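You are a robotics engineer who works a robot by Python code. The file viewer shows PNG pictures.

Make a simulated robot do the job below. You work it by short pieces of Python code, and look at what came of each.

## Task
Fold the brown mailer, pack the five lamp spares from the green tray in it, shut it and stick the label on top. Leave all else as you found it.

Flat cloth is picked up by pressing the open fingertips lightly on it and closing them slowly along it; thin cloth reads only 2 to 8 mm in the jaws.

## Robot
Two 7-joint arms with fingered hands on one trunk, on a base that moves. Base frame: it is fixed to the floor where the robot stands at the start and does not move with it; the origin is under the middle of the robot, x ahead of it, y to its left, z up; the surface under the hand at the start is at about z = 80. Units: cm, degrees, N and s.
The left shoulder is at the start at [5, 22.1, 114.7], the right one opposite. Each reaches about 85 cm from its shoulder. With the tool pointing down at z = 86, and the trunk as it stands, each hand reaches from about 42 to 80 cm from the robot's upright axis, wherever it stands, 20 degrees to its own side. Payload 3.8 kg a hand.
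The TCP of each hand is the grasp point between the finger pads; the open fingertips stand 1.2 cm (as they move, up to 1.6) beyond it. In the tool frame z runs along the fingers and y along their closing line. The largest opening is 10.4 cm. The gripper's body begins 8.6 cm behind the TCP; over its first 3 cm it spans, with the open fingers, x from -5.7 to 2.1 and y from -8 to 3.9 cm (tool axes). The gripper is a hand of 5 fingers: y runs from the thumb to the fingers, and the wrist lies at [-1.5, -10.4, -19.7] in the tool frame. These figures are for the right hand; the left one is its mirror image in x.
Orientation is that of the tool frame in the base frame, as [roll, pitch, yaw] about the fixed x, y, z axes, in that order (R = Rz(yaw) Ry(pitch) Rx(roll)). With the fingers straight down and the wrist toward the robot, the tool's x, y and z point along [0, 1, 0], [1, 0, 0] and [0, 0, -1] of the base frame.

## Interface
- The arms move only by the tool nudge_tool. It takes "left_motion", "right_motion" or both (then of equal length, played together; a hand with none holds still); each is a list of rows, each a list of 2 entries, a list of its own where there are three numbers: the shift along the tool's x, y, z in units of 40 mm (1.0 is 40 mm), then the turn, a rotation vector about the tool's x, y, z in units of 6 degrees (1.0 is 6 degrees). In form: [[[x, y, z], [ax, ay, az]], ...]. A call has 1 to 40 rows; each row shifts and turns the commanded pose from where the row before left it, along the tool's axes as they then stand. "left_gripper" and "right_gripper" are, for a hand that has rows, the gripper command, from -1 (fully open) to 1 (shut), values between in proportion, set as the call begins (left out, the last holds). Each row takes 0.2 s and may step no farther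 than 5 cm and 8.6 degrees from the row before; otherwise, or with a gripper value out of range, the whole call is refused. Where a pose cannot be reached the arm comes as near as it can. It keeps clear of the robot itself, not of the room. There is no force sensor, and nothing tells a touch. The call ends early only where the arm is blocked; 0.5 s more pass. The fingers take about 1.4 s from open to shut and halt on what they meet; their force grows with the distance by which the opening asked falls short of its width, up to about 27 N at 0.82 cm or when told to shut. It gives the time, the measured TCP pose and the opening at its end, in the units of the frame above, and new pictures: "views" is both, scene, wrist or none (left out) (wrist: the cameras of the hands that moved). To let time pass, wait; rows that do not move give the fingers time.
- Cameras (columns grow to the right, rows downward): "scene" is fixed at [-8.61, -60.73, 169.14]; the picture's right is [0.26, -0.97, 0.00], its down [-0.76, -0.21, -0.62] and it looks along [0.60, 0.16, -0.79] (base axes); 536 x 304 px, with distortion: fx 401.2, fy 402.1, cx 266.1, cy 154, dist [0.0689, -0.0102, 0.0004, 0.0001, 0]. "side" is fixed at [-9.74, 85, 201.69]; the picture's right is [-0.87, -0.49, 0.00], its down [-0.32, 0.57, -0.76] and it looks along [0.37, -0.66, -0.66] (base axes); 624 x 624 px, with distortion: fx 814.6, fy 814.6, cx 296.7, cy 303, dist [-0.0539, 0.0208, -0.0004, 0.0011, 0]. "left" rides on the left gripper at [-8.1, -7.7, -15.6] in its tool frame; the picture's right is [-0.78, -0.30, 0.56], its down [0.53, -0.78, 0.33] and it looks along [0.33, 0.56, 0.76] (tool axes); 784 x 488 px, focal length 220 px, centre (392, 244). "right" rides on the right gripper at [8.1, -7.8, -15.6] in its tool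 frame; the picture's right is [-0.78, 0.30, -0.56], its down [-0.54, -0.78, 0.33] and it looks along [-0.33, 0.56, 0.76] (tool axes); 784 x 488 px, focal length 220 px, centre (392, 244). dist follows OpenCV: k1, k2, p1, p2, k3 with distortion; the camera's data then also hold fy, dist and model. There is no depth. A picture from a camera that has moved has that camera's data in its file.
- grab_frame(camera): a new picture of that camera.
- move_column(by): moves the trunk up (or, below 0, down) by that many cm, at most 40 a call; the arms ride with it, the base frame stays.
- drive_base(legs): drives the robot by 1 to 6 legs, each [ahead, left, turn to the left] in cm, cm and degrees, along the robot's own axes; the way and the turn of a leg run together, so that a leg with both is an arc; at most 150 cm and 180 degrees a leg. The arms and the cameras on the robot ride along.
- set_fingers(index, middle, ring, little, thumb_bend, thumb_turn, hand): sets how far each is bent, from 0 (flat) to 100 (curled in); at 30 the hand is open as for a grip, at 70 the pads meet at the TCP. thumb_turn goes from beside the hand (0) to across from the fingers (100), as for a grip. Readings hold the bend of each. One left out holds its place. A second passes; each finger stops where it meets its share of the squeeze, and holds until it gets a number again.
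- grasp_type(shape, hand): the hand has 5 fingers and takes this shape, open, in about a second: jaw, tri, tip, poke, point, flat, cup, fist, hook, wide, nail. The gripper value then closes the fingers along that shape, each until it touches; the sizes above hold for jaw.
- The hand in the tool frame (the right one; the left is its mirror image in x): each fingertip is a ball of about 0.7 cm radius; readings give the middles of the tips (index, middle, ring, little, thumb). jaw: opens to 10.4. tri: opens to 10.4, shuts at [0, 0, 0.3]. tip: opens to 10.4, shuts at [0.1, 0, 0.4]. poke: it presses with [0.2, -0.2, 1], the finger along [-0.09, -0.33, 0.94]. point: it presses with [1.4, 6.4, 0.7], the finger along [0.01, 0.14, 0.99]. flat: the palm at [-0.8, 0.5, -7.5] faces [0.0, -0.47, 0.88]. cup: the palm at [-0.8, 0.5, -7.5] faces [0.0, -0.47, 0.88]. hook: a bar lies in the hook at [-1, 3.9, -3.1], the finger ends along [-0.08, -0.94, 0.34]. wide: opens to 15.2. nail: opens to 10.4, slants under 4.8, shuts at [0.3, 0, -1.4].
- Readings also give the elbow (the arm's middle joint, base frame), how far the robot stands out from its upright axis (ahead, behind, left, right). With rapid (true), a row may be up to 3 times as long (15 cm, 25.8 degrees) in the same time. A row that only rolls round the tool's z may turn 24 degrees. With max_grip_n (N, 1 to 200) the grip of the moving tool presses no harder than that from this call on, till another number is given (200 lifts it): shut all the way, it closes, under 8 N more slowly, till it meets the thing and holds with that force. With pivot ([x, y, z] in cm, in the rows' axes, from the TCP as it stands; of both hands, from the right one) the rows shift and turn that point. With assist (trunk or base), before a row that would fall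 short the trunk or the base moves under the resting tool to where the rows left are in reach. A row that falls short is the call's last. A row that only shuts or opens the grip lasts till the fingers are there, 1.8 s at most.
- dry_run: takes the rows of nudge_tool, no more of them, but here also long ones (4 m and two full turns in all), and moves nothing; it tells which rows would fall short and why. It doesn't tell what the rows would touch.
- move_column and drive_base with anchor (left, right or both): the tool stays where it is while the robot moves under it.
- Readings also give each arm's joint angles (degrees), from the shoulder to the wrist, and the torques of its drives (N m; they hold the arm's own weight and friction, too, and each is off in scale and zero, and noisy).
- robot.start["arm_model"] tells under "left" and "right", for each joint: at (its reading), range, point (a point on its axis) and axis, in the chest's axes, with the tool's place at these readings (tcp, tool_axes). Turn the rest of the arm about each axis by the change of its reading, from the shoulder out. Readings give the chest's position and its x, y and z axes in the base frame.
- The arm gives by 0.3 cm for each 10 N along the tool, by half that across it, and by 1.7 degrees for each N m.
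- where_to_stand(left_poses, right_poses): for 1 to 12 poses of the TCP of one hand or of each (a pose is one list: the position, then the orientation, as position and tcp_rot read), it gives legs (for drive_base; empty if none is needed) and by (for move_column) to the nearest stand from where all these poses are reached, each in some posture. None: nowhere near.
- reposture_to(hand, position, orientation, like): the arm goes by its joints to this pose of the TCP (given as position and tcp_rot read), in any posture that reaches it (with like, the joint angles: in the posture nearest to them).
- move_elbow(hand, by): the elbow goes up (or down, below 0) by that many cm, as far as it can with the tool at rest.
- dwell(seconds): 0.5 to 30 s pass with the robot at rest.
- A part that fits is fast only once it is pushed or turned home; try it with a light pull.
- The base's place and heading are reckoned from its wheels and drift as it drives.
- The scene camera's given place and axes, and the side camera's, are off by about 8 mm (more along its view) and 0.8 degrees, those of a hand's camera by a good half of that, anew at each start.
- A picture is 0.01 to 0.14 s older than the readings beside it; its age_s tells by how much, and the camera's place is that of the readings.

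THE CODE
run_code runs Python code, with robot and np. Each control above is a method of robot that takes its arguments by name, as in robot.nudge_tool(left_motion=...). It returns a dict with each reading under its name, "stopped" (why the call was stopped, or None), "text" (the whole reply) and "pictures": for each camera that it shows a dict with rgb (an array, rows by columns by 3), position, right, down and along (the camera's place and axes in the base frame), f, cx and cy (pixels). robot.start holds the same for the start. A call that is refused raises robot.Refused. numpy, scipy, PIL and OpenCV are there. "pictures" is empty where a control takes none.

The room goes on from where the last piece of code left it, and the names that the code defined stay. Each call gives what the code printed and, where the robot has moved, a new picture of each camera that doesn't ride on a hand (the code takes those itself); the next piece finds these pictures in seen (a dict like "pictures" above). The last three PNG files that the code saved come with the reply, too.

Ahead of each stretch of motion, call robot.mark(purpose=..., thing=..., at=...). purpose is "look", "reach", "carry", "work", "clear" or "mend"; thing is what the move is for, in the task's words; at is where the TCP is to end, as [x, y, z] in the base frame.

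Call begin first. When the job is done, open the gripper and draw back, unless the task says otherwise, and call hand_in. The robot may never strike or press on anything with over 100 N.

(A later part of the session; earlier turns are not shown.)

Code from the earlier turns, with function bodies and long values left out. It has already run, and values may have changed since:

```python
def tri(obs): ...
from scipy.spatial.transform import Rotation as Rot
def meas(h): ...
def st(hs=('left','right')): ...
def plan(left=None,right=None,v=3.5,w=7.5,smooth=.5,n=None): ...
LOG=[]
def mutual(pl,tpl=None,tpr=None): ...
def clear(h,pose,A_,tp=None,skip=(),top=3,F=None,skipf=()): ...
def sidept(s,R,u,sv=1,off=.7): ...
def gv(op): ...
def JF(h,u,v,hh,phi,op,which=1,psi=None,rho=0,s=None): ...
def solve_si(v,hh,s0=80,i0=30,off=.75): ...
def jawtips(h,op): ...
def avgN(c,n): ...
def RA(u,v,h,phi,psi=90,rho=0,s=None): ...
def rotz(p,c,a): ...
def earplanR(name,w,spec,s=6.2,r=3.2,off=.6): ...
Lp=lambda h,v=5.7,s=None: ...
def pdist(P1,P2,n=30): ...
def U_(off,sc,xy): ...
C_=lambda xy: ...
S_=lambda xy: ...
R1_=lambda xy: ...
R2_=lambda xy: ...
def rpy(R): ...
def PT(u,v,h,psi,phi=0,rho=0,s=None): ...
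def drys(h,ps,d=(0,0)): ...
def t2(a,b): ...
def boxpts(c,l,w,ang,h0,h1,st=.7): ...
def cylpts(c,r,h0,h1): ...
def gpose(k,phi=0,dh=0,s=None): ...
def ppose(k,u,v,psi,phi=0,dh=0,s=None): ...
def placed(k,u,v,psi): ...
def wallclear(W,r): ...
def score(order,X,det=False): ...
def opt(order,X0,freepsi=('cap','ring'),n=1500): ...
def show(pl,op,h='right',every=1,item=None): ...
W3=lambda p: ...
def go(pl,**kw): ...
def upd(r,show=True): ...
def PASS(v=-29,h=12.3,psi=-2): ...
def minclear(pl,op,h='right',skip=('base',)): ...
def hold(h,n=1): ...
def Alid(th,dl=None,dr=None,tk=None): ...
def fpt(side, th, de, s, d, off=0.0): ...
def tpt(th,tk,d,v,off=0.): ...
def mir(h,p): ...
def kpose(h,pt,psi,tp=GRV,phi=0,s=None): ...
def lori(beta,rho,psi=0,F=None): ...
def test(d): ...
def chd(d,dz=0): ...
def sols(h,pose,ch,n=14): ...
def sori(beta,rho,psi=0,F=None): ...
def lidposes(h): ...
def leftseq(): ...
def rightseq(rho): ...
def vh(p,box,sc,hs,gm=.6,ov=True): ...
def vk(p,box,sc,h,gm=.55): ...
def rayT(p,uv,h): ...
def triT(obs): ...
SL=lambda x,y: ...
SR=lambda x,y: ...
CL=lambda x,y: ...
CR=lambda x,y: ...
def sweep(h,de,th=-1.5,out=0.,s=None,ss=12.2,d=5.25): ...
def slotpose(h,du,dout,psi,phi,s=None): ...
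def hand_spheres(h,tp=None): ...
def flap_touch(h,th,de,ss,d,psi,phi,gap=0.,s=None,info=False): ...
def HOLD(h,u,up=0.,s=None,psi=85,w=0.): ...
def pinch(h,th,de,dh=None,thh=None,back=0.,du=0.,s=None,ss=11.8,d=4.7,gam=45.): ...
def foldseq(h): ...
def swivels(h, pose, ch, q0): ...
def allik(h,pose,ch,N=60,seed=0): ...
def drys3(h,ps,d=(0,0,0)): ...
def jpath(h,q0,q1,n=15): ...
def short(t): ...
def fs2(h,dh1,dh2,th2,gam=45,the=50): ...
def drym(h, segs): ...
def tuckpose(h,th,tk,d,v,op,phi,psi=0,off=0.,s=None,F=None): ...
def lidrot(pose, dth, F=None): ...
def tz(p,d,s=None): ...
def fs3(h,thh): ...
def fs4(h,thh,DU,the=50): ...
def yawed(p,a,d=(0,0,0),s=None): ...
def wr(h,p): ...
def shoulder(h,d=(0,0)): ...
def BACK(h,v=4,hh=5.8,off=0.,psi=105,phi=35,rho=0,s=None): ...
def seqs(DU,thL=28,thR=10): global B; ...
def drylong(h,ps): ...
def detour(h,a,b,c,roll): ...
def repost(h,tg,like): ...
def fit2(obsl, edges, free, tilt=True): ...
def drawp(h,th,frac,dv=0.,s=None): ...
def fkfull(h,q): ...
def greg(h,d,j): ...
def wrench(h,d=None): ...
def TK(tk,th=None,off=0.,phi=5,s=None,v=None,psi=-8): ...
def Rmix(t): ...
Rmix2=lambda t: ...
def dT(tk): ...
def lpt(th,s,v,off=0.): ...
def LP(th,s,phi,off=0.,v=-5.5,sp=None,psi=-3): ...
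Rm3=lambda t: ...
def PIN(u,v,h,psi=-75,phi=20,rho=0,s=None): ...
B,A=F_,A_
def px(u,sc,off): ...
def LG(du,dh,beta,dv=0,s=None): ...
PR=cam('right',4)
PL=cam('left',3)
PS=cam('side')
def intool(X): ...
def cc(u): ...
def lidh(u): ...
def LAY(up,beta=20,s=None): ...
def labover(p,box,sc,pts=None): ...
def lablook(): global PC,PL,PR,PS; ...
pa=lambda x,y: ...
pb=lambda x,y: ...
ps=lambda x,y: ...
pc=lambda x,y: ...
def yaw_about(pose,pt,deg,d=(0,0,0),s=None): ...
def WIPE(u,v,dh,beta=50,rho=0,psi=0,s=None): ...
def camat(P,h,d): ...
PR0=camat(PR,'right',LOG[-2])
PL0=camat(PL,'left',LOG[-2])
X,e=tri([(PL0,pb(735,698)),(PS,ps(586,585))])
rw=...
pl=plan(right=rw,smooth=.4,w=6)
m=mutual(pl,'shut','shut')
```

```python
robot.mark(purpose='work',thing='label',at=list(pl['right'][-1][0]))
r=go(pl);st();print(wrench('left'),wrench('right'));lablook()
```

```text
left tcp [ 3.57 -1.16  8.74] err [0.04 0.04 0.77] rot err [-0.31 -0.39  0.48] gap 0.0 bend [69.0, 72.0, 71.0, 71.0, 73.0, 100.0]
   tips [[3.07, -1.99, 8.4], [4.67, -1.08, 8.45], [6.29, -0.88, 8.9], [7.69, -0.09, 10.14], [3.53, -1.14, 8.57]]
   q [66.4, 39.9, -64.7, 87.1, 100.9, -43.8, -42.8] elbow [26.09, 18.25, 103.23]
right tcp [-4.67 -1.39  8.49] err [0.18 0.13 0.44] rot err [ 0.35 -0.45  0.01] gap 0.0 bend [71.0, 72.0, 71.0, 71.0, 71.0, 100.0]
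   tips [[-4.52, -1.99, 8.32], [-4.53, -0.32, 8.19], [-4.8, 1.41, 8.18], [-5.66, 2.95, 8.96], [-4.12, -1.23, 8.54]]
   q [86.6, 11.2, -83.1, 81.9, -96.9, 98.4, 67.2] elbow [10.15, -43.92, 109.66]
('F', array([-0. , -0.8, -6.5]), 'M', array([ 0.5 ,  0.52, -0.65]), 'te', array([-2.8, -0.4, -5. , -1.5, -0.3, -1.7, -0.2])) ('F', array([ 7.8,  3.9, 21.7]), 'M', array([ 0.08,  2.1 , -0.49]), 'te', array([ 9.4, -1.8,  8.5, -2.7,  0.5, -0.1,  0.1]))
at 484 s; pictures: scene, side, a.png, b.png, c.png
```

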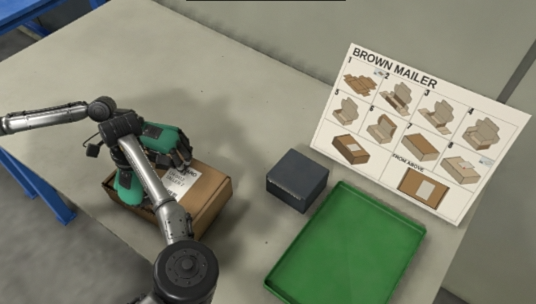

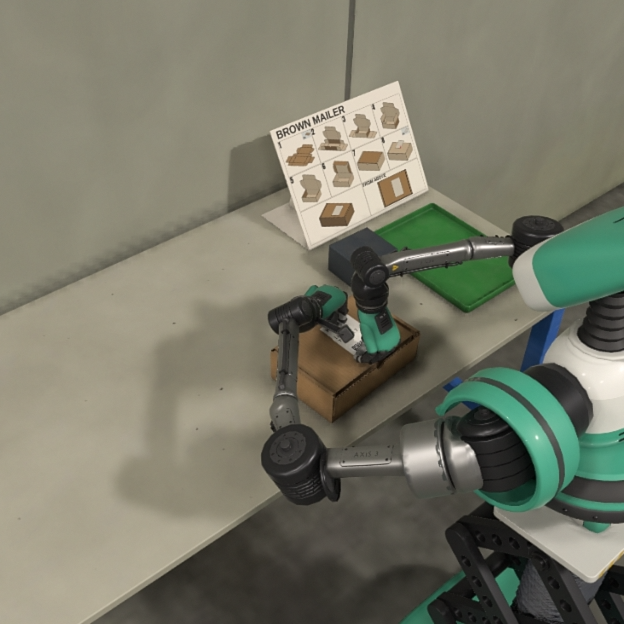

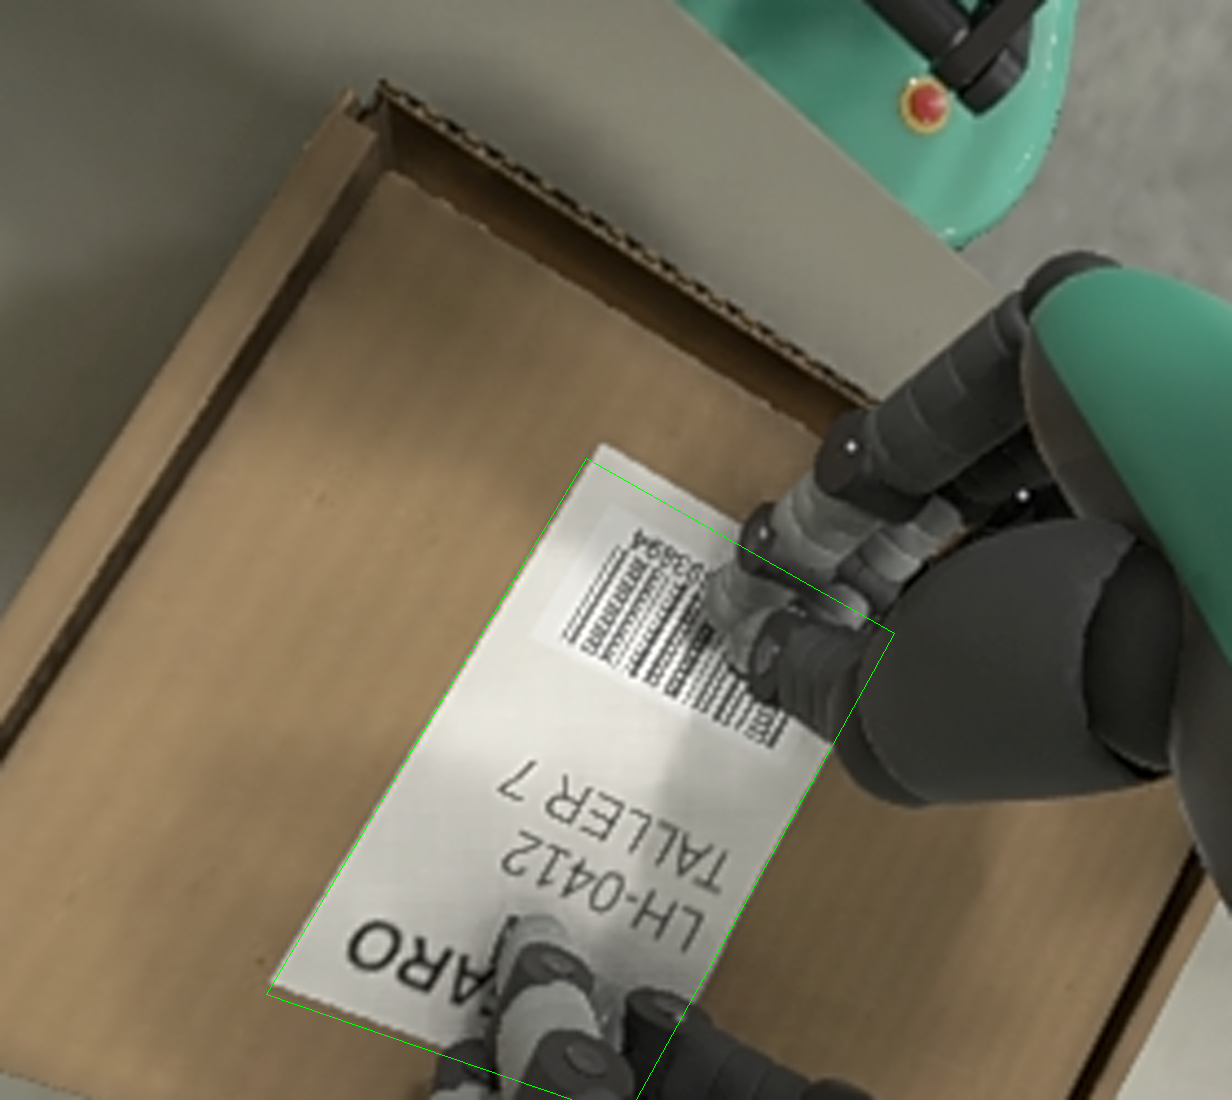

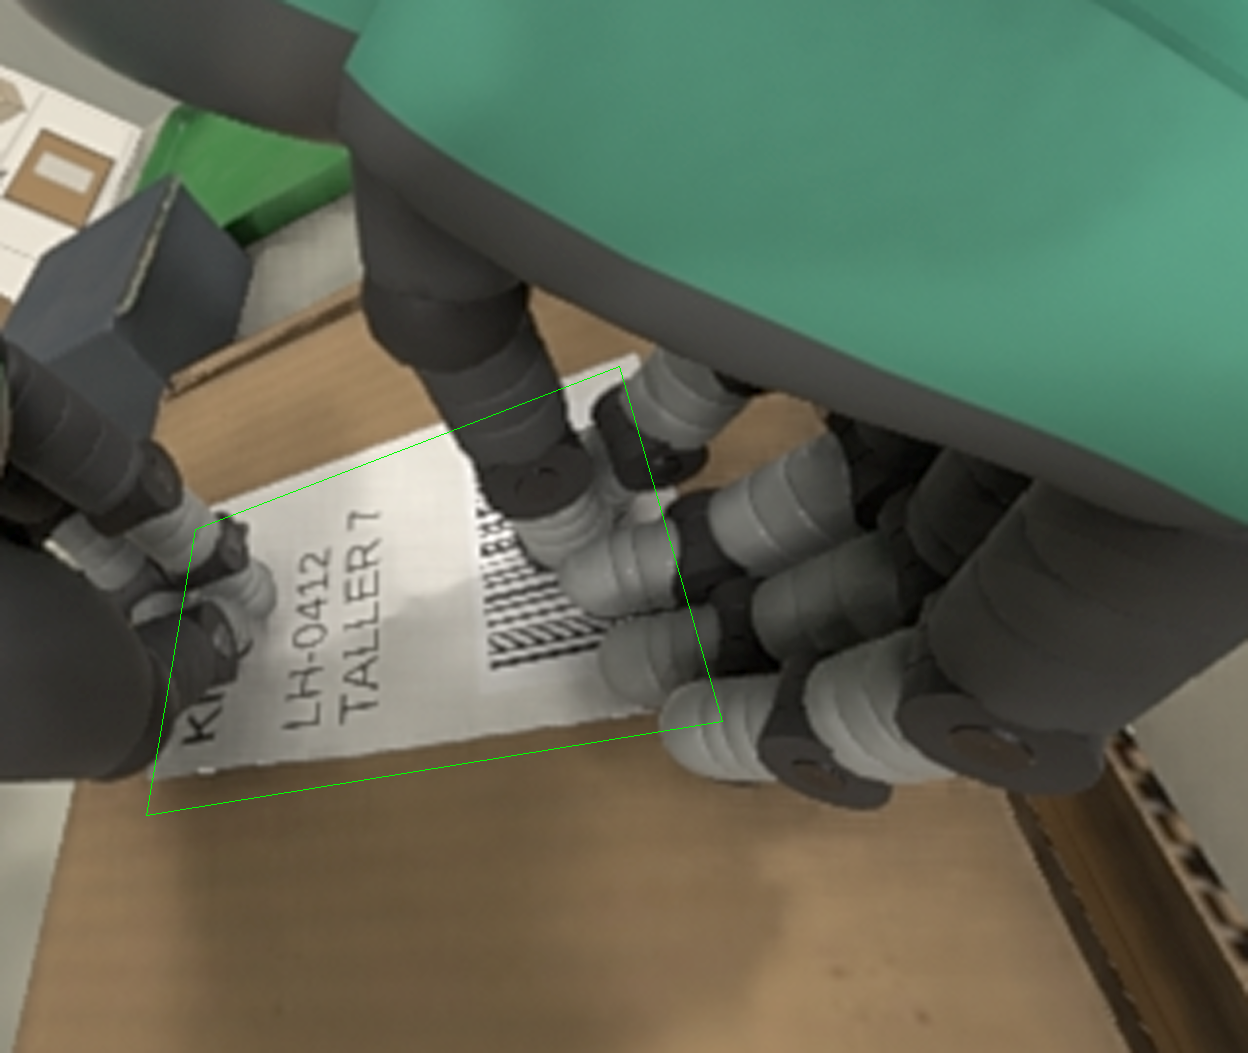

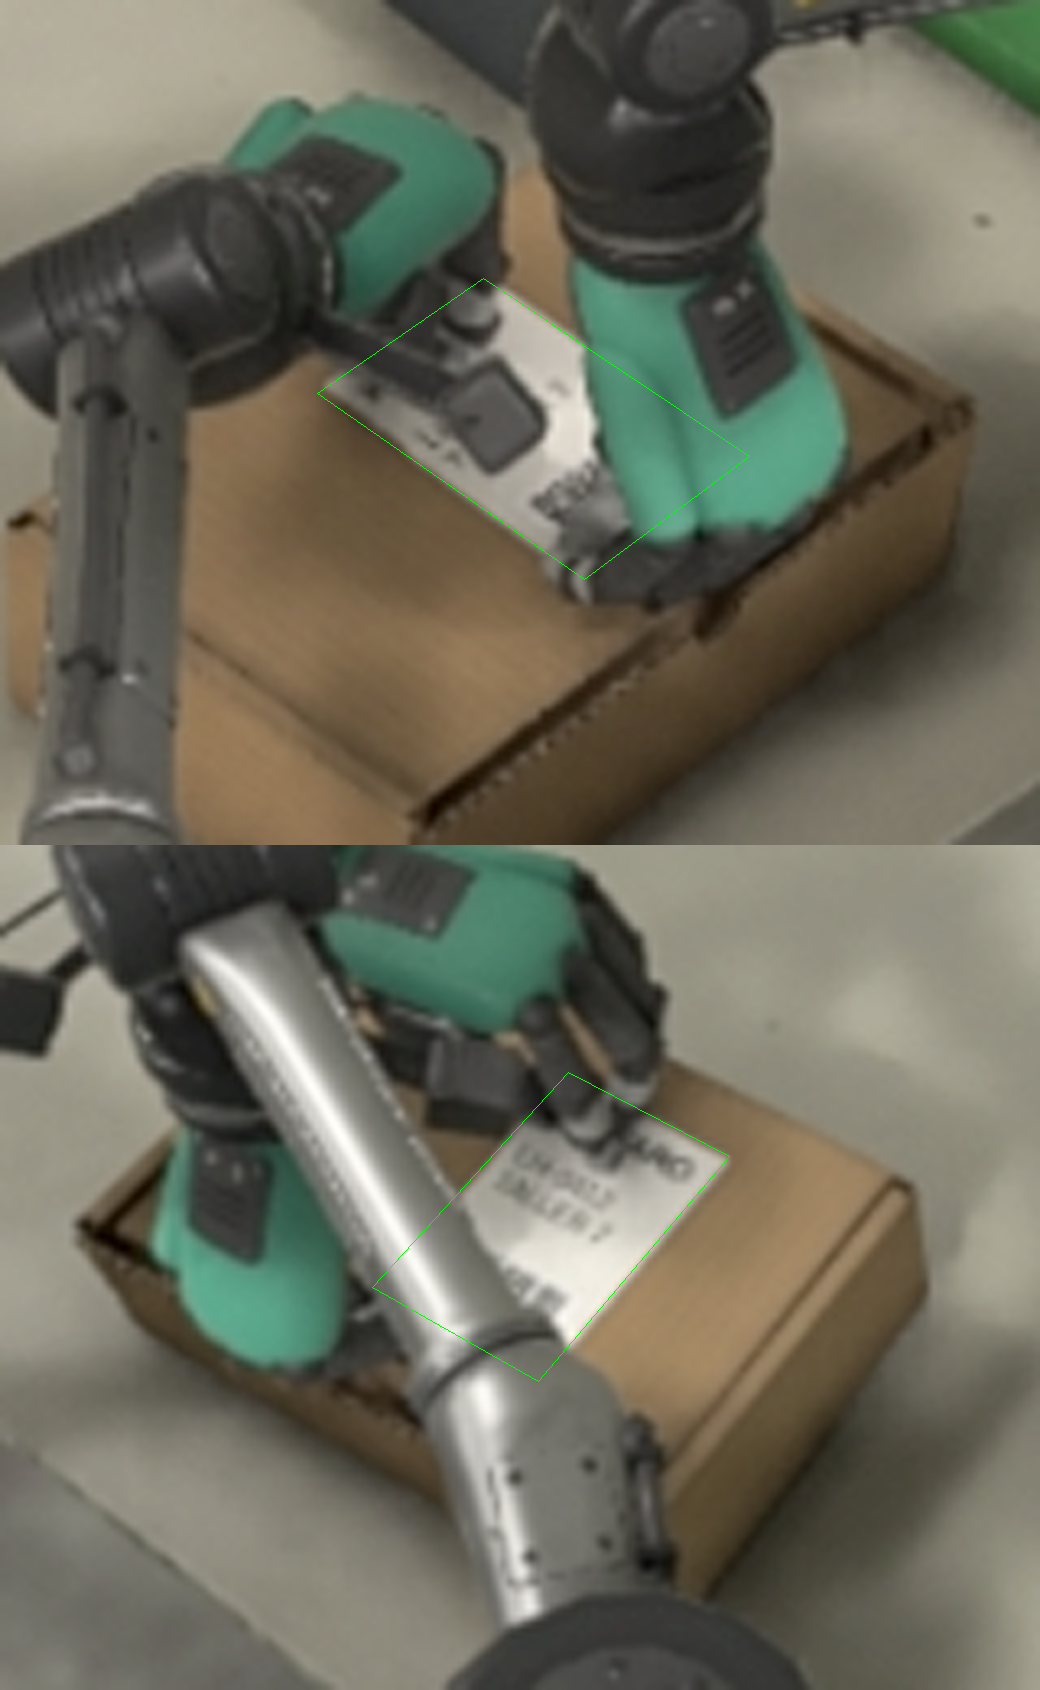

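```python
lw=[PIN(3.15,-2.0,7.95,s=0.2),PIN(3.3,-3.4,7.95,psi=-79,s=0.6)]
full=lw+[PIN(3.6,-5.3,7.95,psi=-85),PIN(1.9,-5.2,7.92,psi=-88),PIN(1.9,1.1,7.92,psi=-85),PIN(3.6,1.0,7.95,psi=-80)]
print([mutual({'left':[w[:2]]},'shut','shut') for w in full]);print(drylong('left',[w[:2] for w in full]))
print([clear('left',w[:2],A,'shut',skip=('lid',),top=1) for w in full])
```

```text
[(3.1, 0, 'cam', 'palm'), (2.4, 0, 'cam', 'palm'), (1.6, 0, 'cam', 'flange'), (2.1, 0, 'cam', 'palm'), (4.3, 0, 'index', 'thumb'), (5.9, 0, 'index', 'thumb')]
OK
[[(1.4, 'back', 'little')], [(1.4, 'back', 'little')], [(1.1, 'back', 'ring')], [(2.0, 'back', 'little')], [(2.0, 'back', 'little')], [(1.1, 'back', 'ring')]]
at 484 s; pictures: scene, side
```

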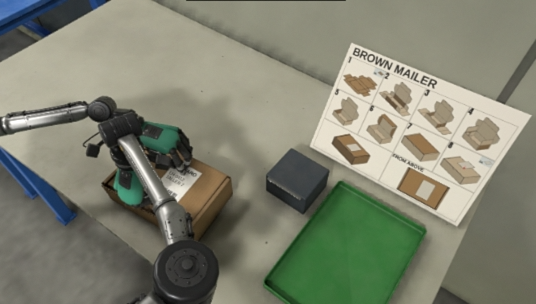

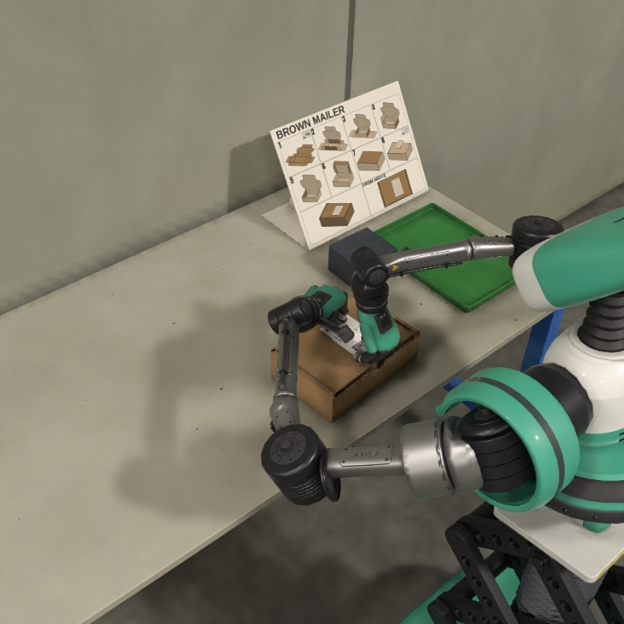

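```python
pl=plan(left=lw,smooth=.4)
robot.mark(purpose='work',thing='label',at=list(pl['left'][-1][0]))
r=go(pl);st();print(wrench('left'));lablook()
```

```text
left tcp [ 3.72 -2.59  8.68] err [-0.06  0.15  0.51] rot err [-0.14 -0.33  0.18] gap 0.0 bend [69.0, 72.0, 71.0, 71.0, 73.0, 100.0]
   tips [[3.15, -3.37, 8.33], [4.86, -2.41, 8.54], [6.45, -2.51, 8.84], [7.9, -1.83, 10.08], [3.67, -2.56, 8.51]]
   q [67.1, 35.9, -63.9, 82.3, 103.5, -47.7, -48.3] elbow [26.41, 16.52, 103.37]
right tcp [-4.72 -1.36  8.48] err [0.13 0.16 0.43] rot err [ 0.25 -0.45 -0.09] gap 0.0 bend [71.0, 72.0, 71.0, 71.0, 71.0, 100.0]
   tips [[-4.58, -1.97, 8.31], [-4.57, -0.29, 8.18], [-4.85, 1.44, 8.16], [-5.7, 2.98, 8.94], [-4.17, -1.2, 8.53]]
   q [86.6, 11.2, -83.1, 81.9, -96.9, 98.5, 67.2] elbow [10.15, -43.92, 109.66]
('F', array([ 1.2, -4.7, -4.1]), 'M', array([ 0.51,  0.35, -0.49]), 'te', array([-1.2, -2.3, -3.3, -0.3, -0.1, -0.7, -0.1]))
at 486 s; pictures: scene, side, a.png, b.png, c.png
```

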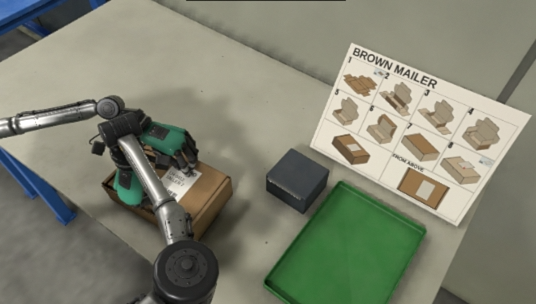

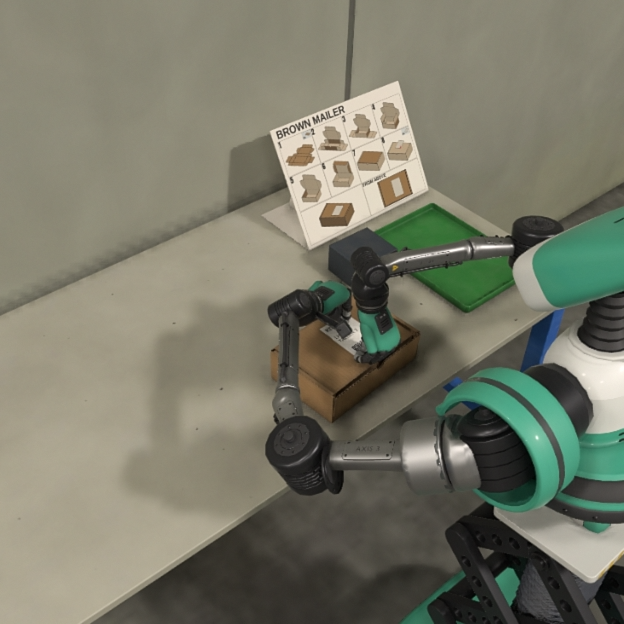

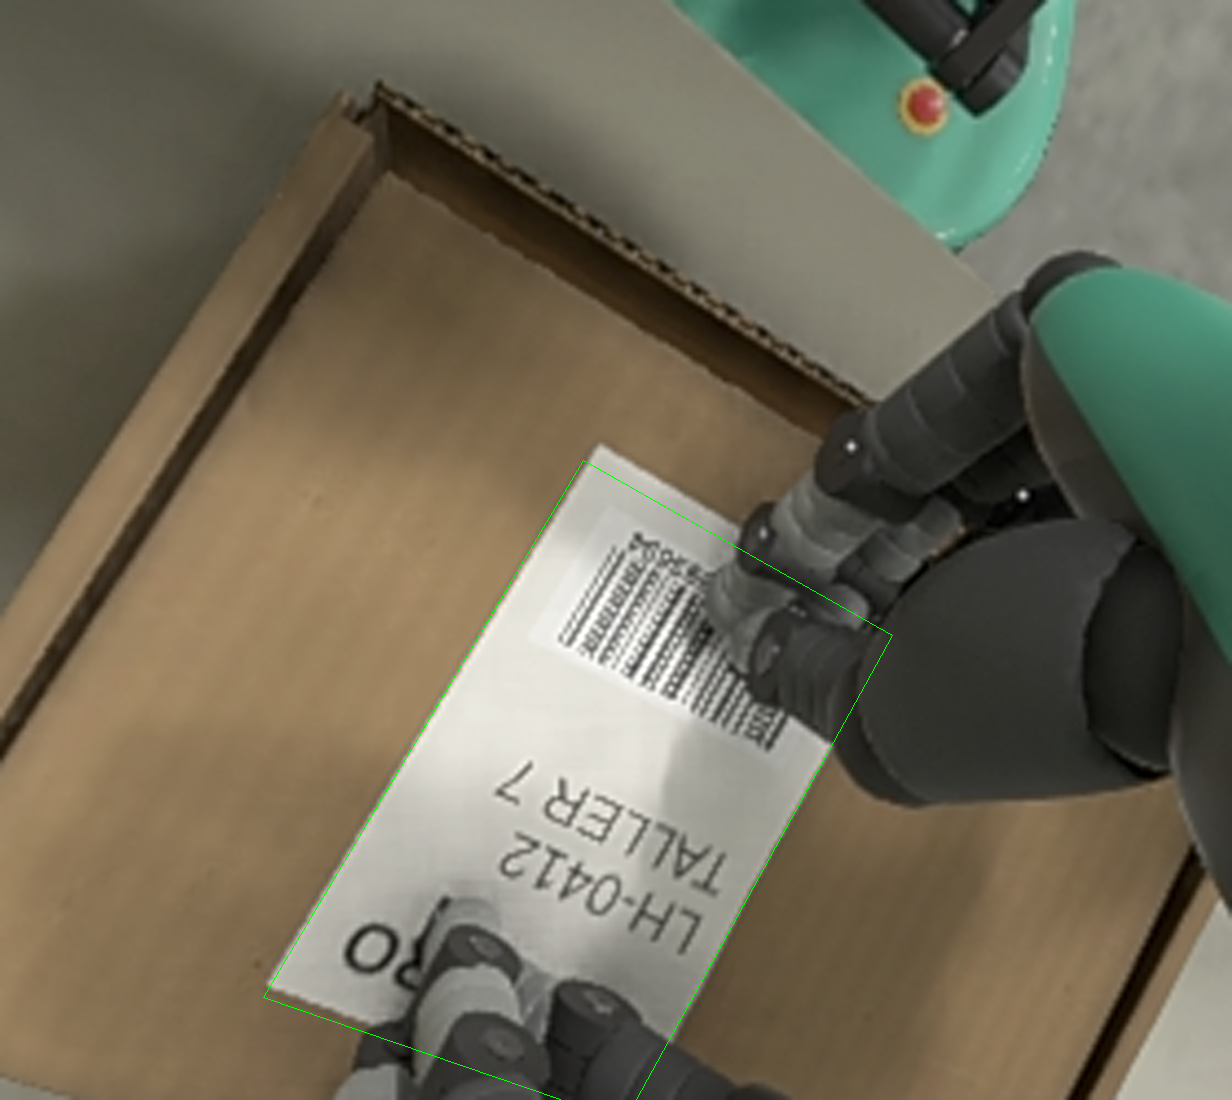

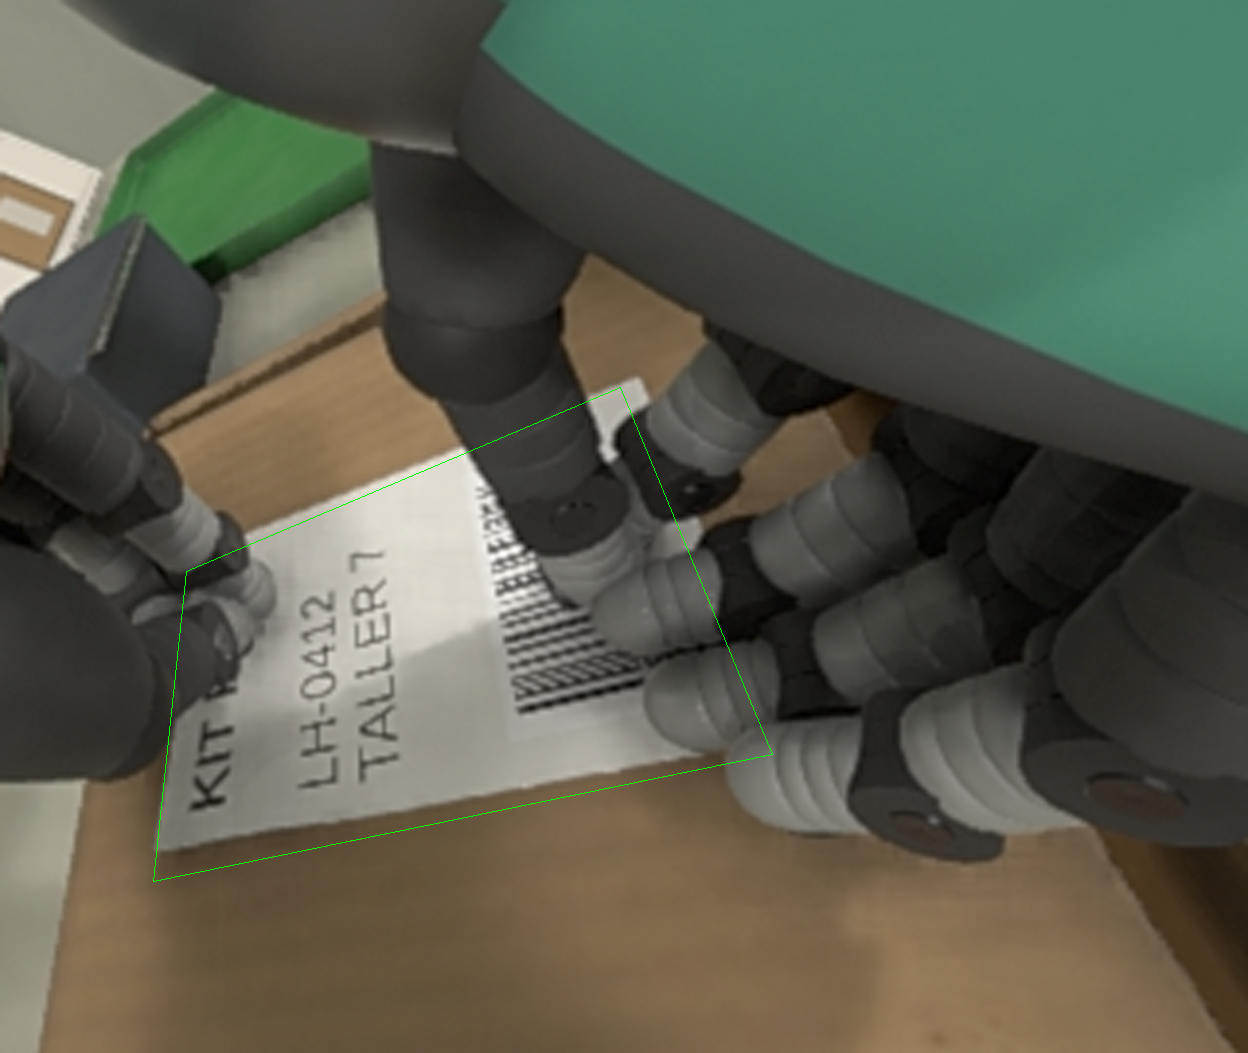

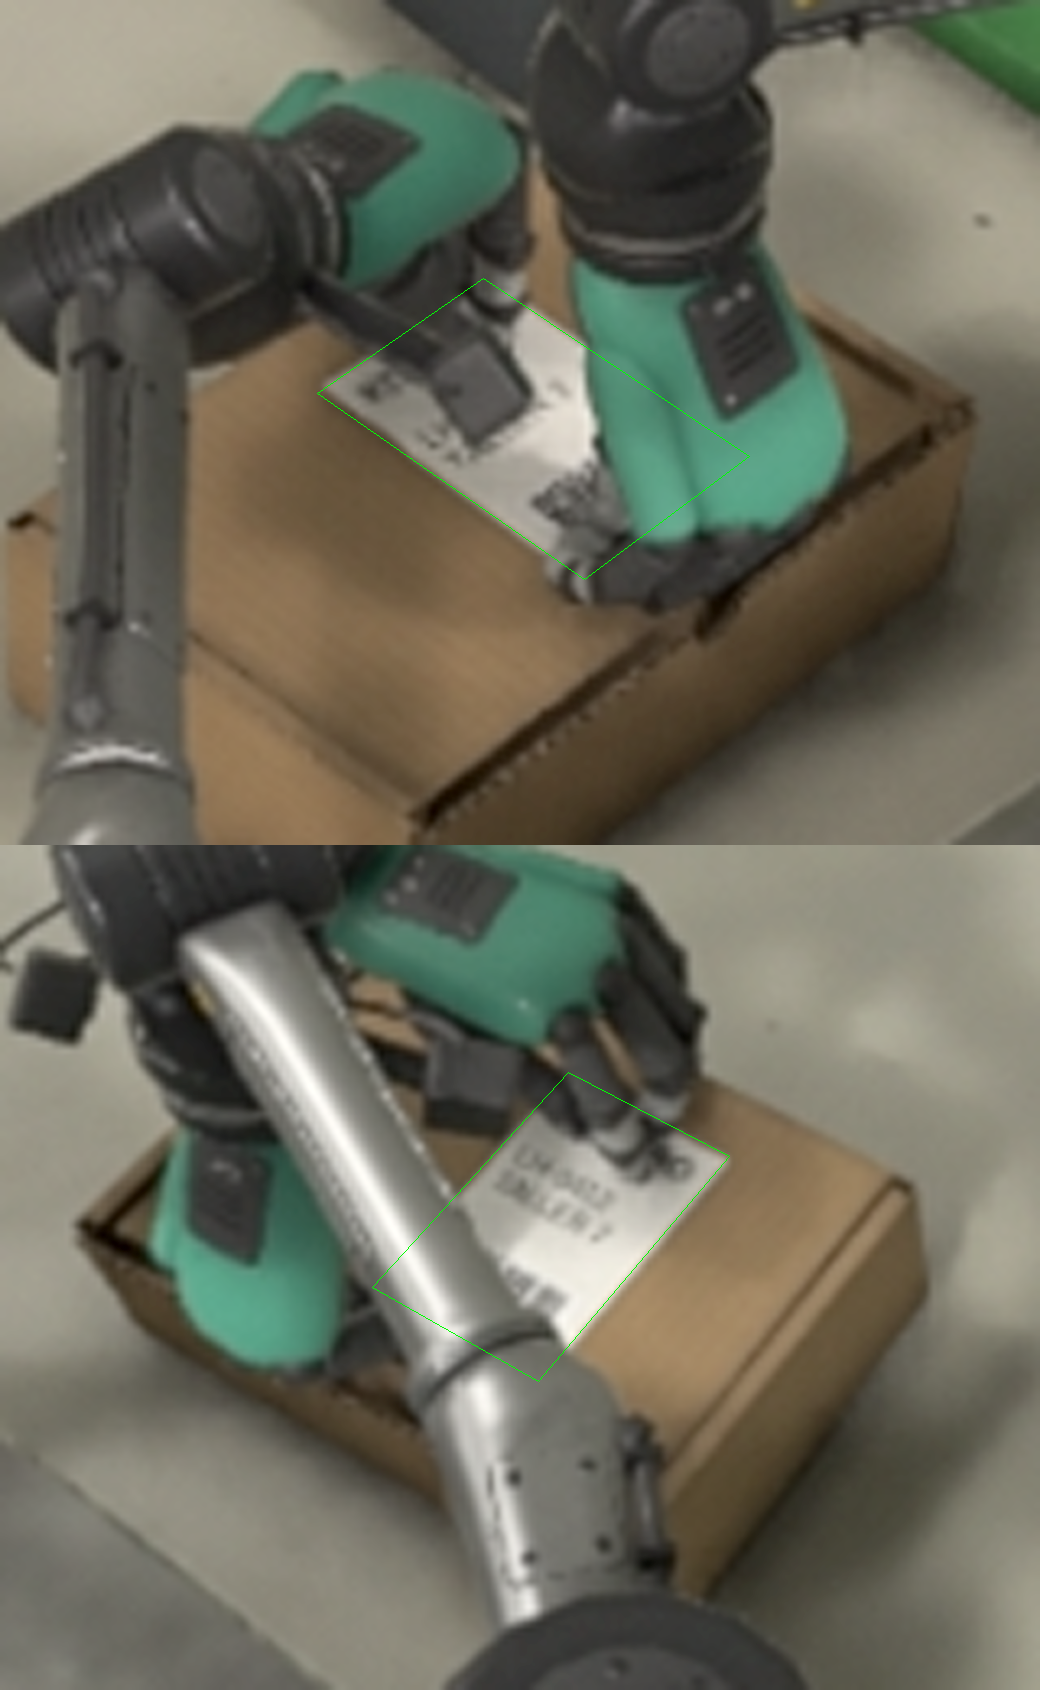

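```python
lw=[PIN(3.6,-5.3,7.92,psi=-86,rho=-6,s=0.6),PIN(1.8,-5.2,7.88,psi=-88,rho=-3,s=0.6),PIN(1.7,1.0,7.88,psi=-86,rho=-3,s=0.8),PIN(3.6,0.8,7.92,psi=-84,rho=-6,s=0.6),PIN(3.7,-1.6,7.92,psi=-84,rho=-6,s=0.7)]
pl=plan(left=lw,smooth=.4,w=4)
m=mutual(pl,'shut','shut');print(len(pl['left']),m)
assert m[0]>1.3
robot.mark(purpose='work',thing='label',at=list(pl['left'][-1][0]))
r=go(pl);st();print(wrench('left'));lablook()
```

```text
23 (2.1, 2, 'cam', 'flange')
left tcp [ 4.28 -0.71  8.72] err [-0.    0.28  0.64] rot err [ 0.02 -0.24 -0.06] gap 0.0 bend [69.0, 74.0, 71.0, 71.0, 73.0, 100.0]
   tips [[3.5, -1.46, 8.5], [5.4, -0.34, 8.48], [7.12, -0.83, 8.64], [8.64, -0.49, 9.69], [4.22, -0.69, 8.55]]
   q [68.4, 31.4, -60.6, 69.8, 112.4, -61.3, -59.2] elbow [27.04, 14.47, 103.2]
right tcp [-4.84 -1.42  8.44] err [0.01 0.1  0.39] rot err [ 0.15 -0.44  0.01] gap 0.0 bend [71.0, 72.0, 71.0, 71.0, 71.0, 100.0]
   tips [[-4.69, -2.02, 8.27], [-4.7, -0.35, 8.14], [-4.97, 1.39, 8.12], [-5.83, 2.92, 8.89], [-4.29, -1.25, 8.49]]
   q [86.6, 11.2, -83.1, 81.9, -96.8, 98.5, 67.2] elbow [10.15, -43.92, 109.66]
('F', array([ 1.8, -6.2, -7.9]), 'M', array([ 0.71,  0.12, -0.19]), 'te', array([-2.8, -2.3, -4.8, -0.6, -1. , -0.2, -0.1]))
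at 490 s; pictures: scene, side, a.png, b.png, c.png
```

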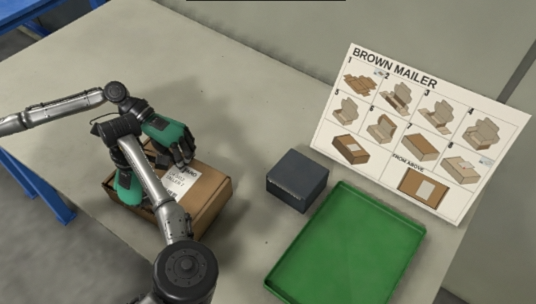

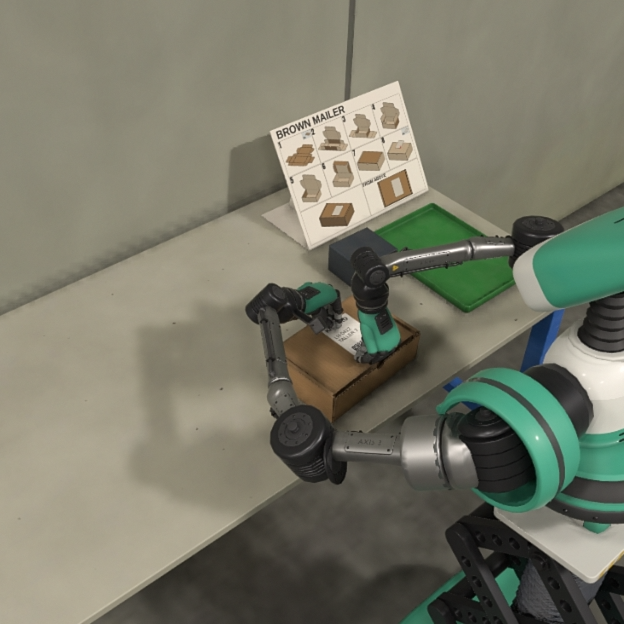

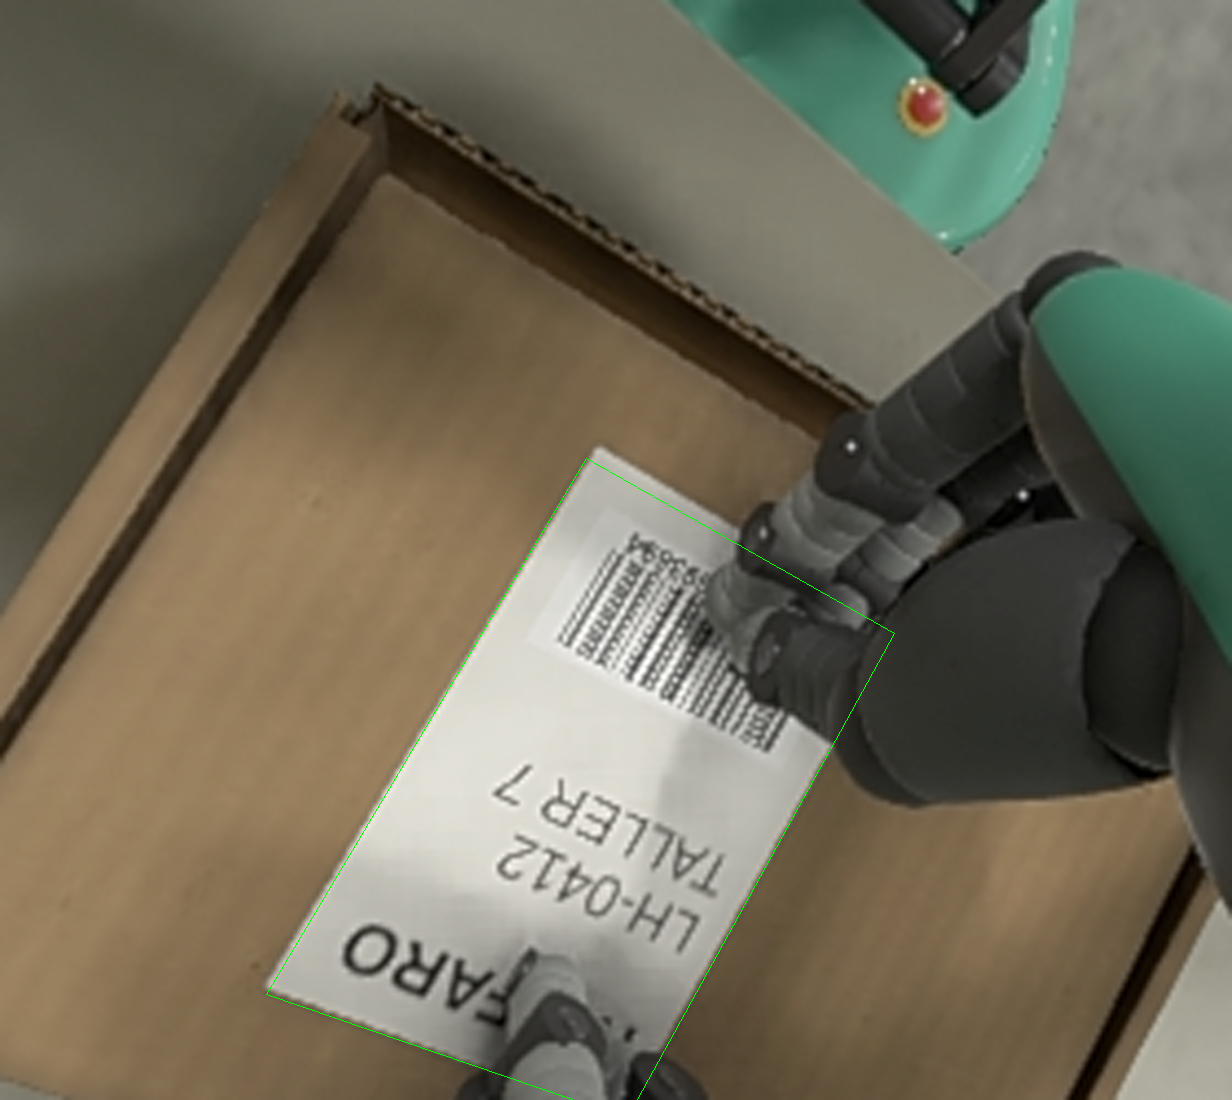

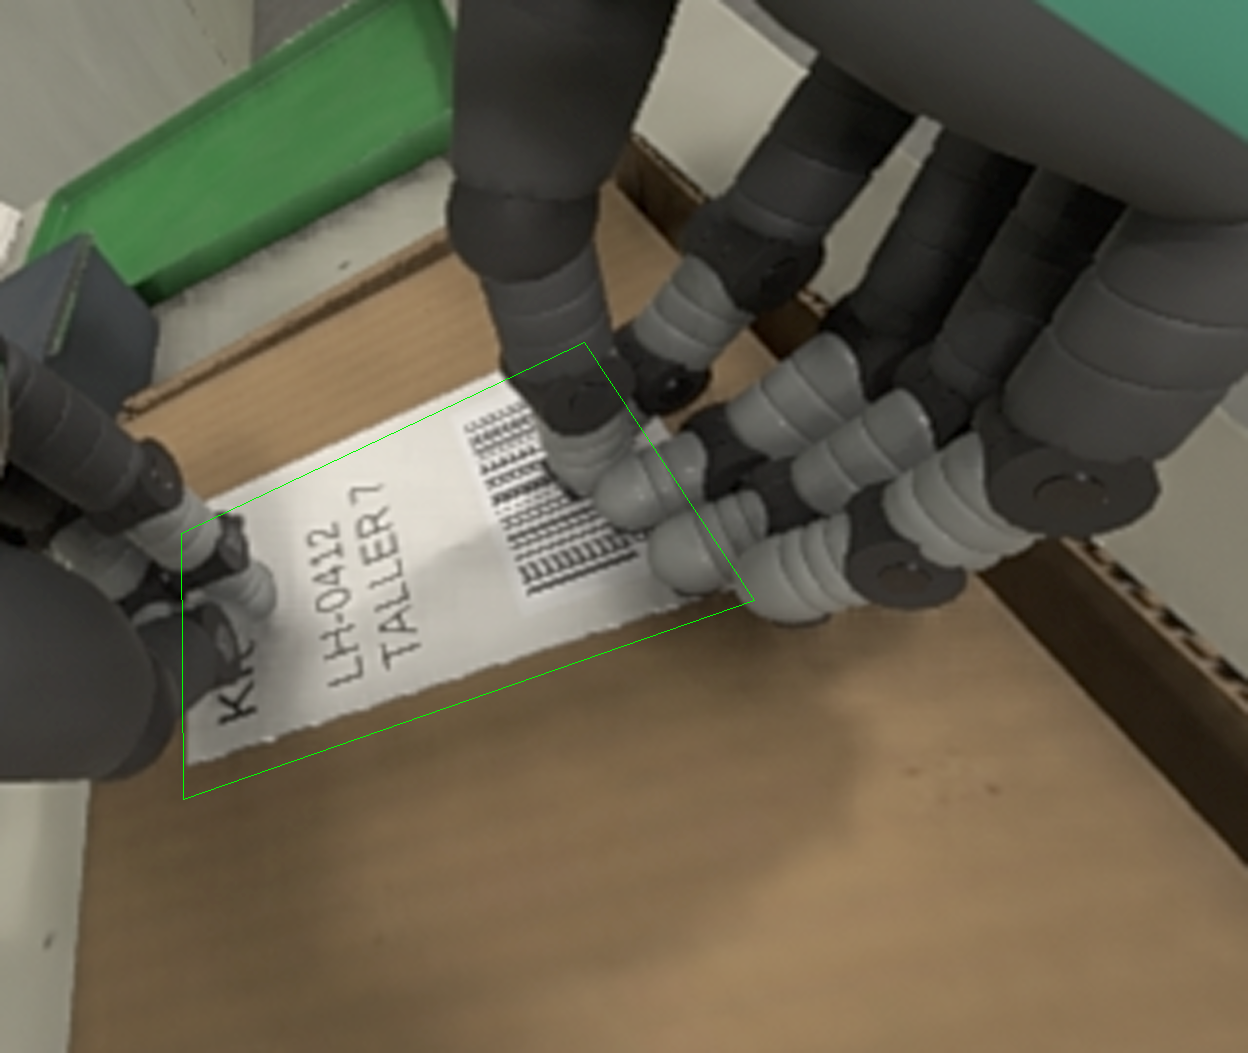

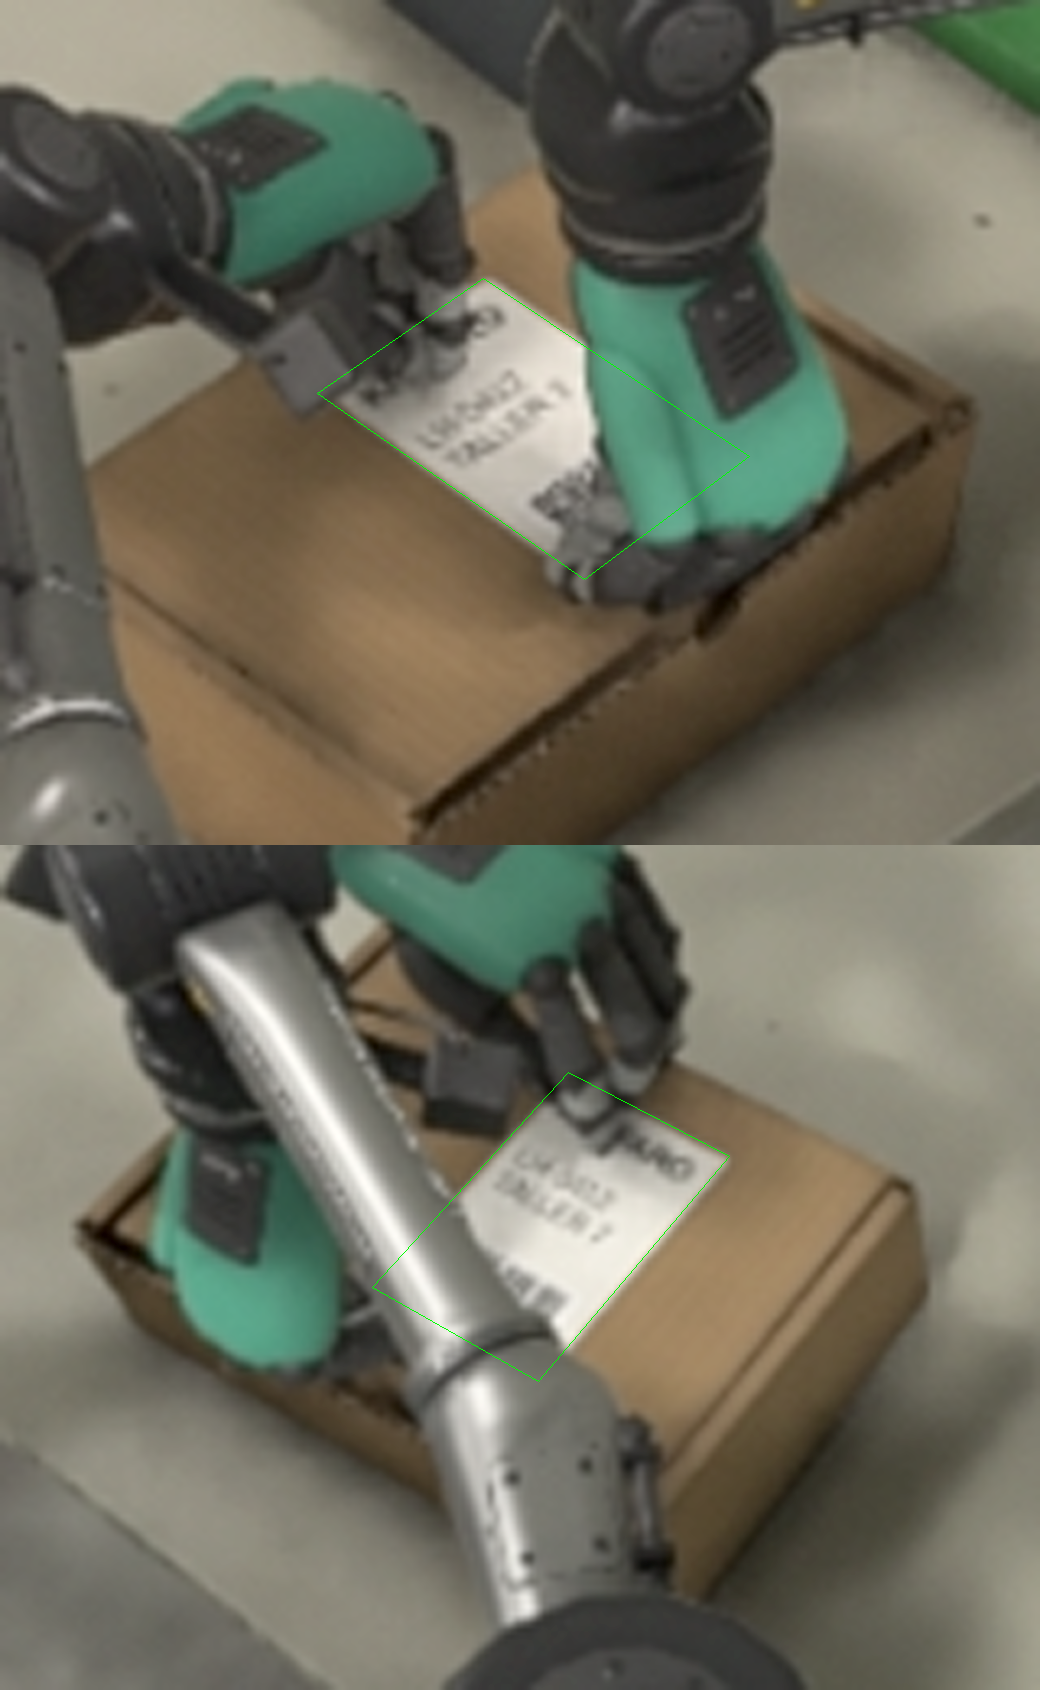

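```python
rw=[WIPE(-5.2,-0.6,2.5,60,4,s=1.6),WIPE(-8,-5,9,58,3,s=3.0),WIPE(-12,-17,17,55,0,psi=20,s=3.5)]
lw=[PIN(3.8,-1.2,11.2,psi=-84,rho=-6,s=1.6),PIN(3.5,6,17.5,psi=-78,rho=-3,s=3.0),PIN(-1,18,24,psi=-60,rho=0,s=3.5)]
pl=plan(left=lw,right=rw,smooth=.3)
n=len(pl['left']);print(n)
for i in range(n):
    op=min(10.4,(i+1)*0.2*7.5)
    tl,tr=jawtips('left',op),jawtips('right',op)
    print(i,round(op,1),mutual({'left':[pl['left'][i]],'right':[pl['right'][i]]},tl,tr)[::2],clear('left',pl['left'][i],A,tl,top=1),clear('right',pl['right'][i],A,tr,top=1),round(float(np.linalg.norm(wr('left',pl['left'][i])-shoulder('left'))),1),round(float(np.linalg.norm(wr('right',pl['right'][i])-shoulder('right'))),1))
print(drylong('left',[w[:2] for w in lw]),drylong('right',[w[:2] for w in rw]))
```

```text
11
0 1.5 (5.5, 'cam') [(-0.3, 'lid', 'thumb')] [(-0.5, 'lid', 'middle')] 54.5 50.8
1 3.0 (5.4, 'index') [(1.0, 'lid', 'thumb')] [(0.6, 'lid', 'middle')] 54.3 50.6
2 4.5 (5.1, 'index') [(2.4, 'lid', 'thumb')] [(1.7, 'tuck', 'middle')] 53.7 50.1
3 6.0 (5.6, 'index') [(4.0, 'lid', 'thumb')] [(3.2, 'front', 'middle')] 52.3 48.5
4 7.5 (7.3, 'index') [(5.7, 'lid', 'thumb')] [(5.2, 'front', 'middle')] 51.0 46.8
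5 9.0 (9.8, 'index') [(7.0, 'iL', 'thumb')] [(7.3, 'front', 'middle')] 49.8 45.1
6 10.4 (13.1, 'index') [(8.5, 'sL', 'thumb')] [(9.2, 'front', 'middle')] 47.6 43.2
7 10.4 (17.8, 'index') [(10.8, 'sL', 'thumb')] [(11.1, 'front', 'middle')] 45.3 41.4
8 10.4 (22.7, 'index') [(13.4, 'sL', 'thumb')] [(13.1, 'sR', 'middle')] 43.3 40.0
9 10.4 (27.8, 'index') [(16.1, 'sL', 'thumb')] [(15.5, 'sR', 'middle')] 41.5 39.0
10 10.4 (29.7, 'index') [(17.2, 'sL', 'thumb')] [(16.5, 'sR', 'middle')] 40.9 38.7
OK OK
at 490 s; pictures: scene, side
```

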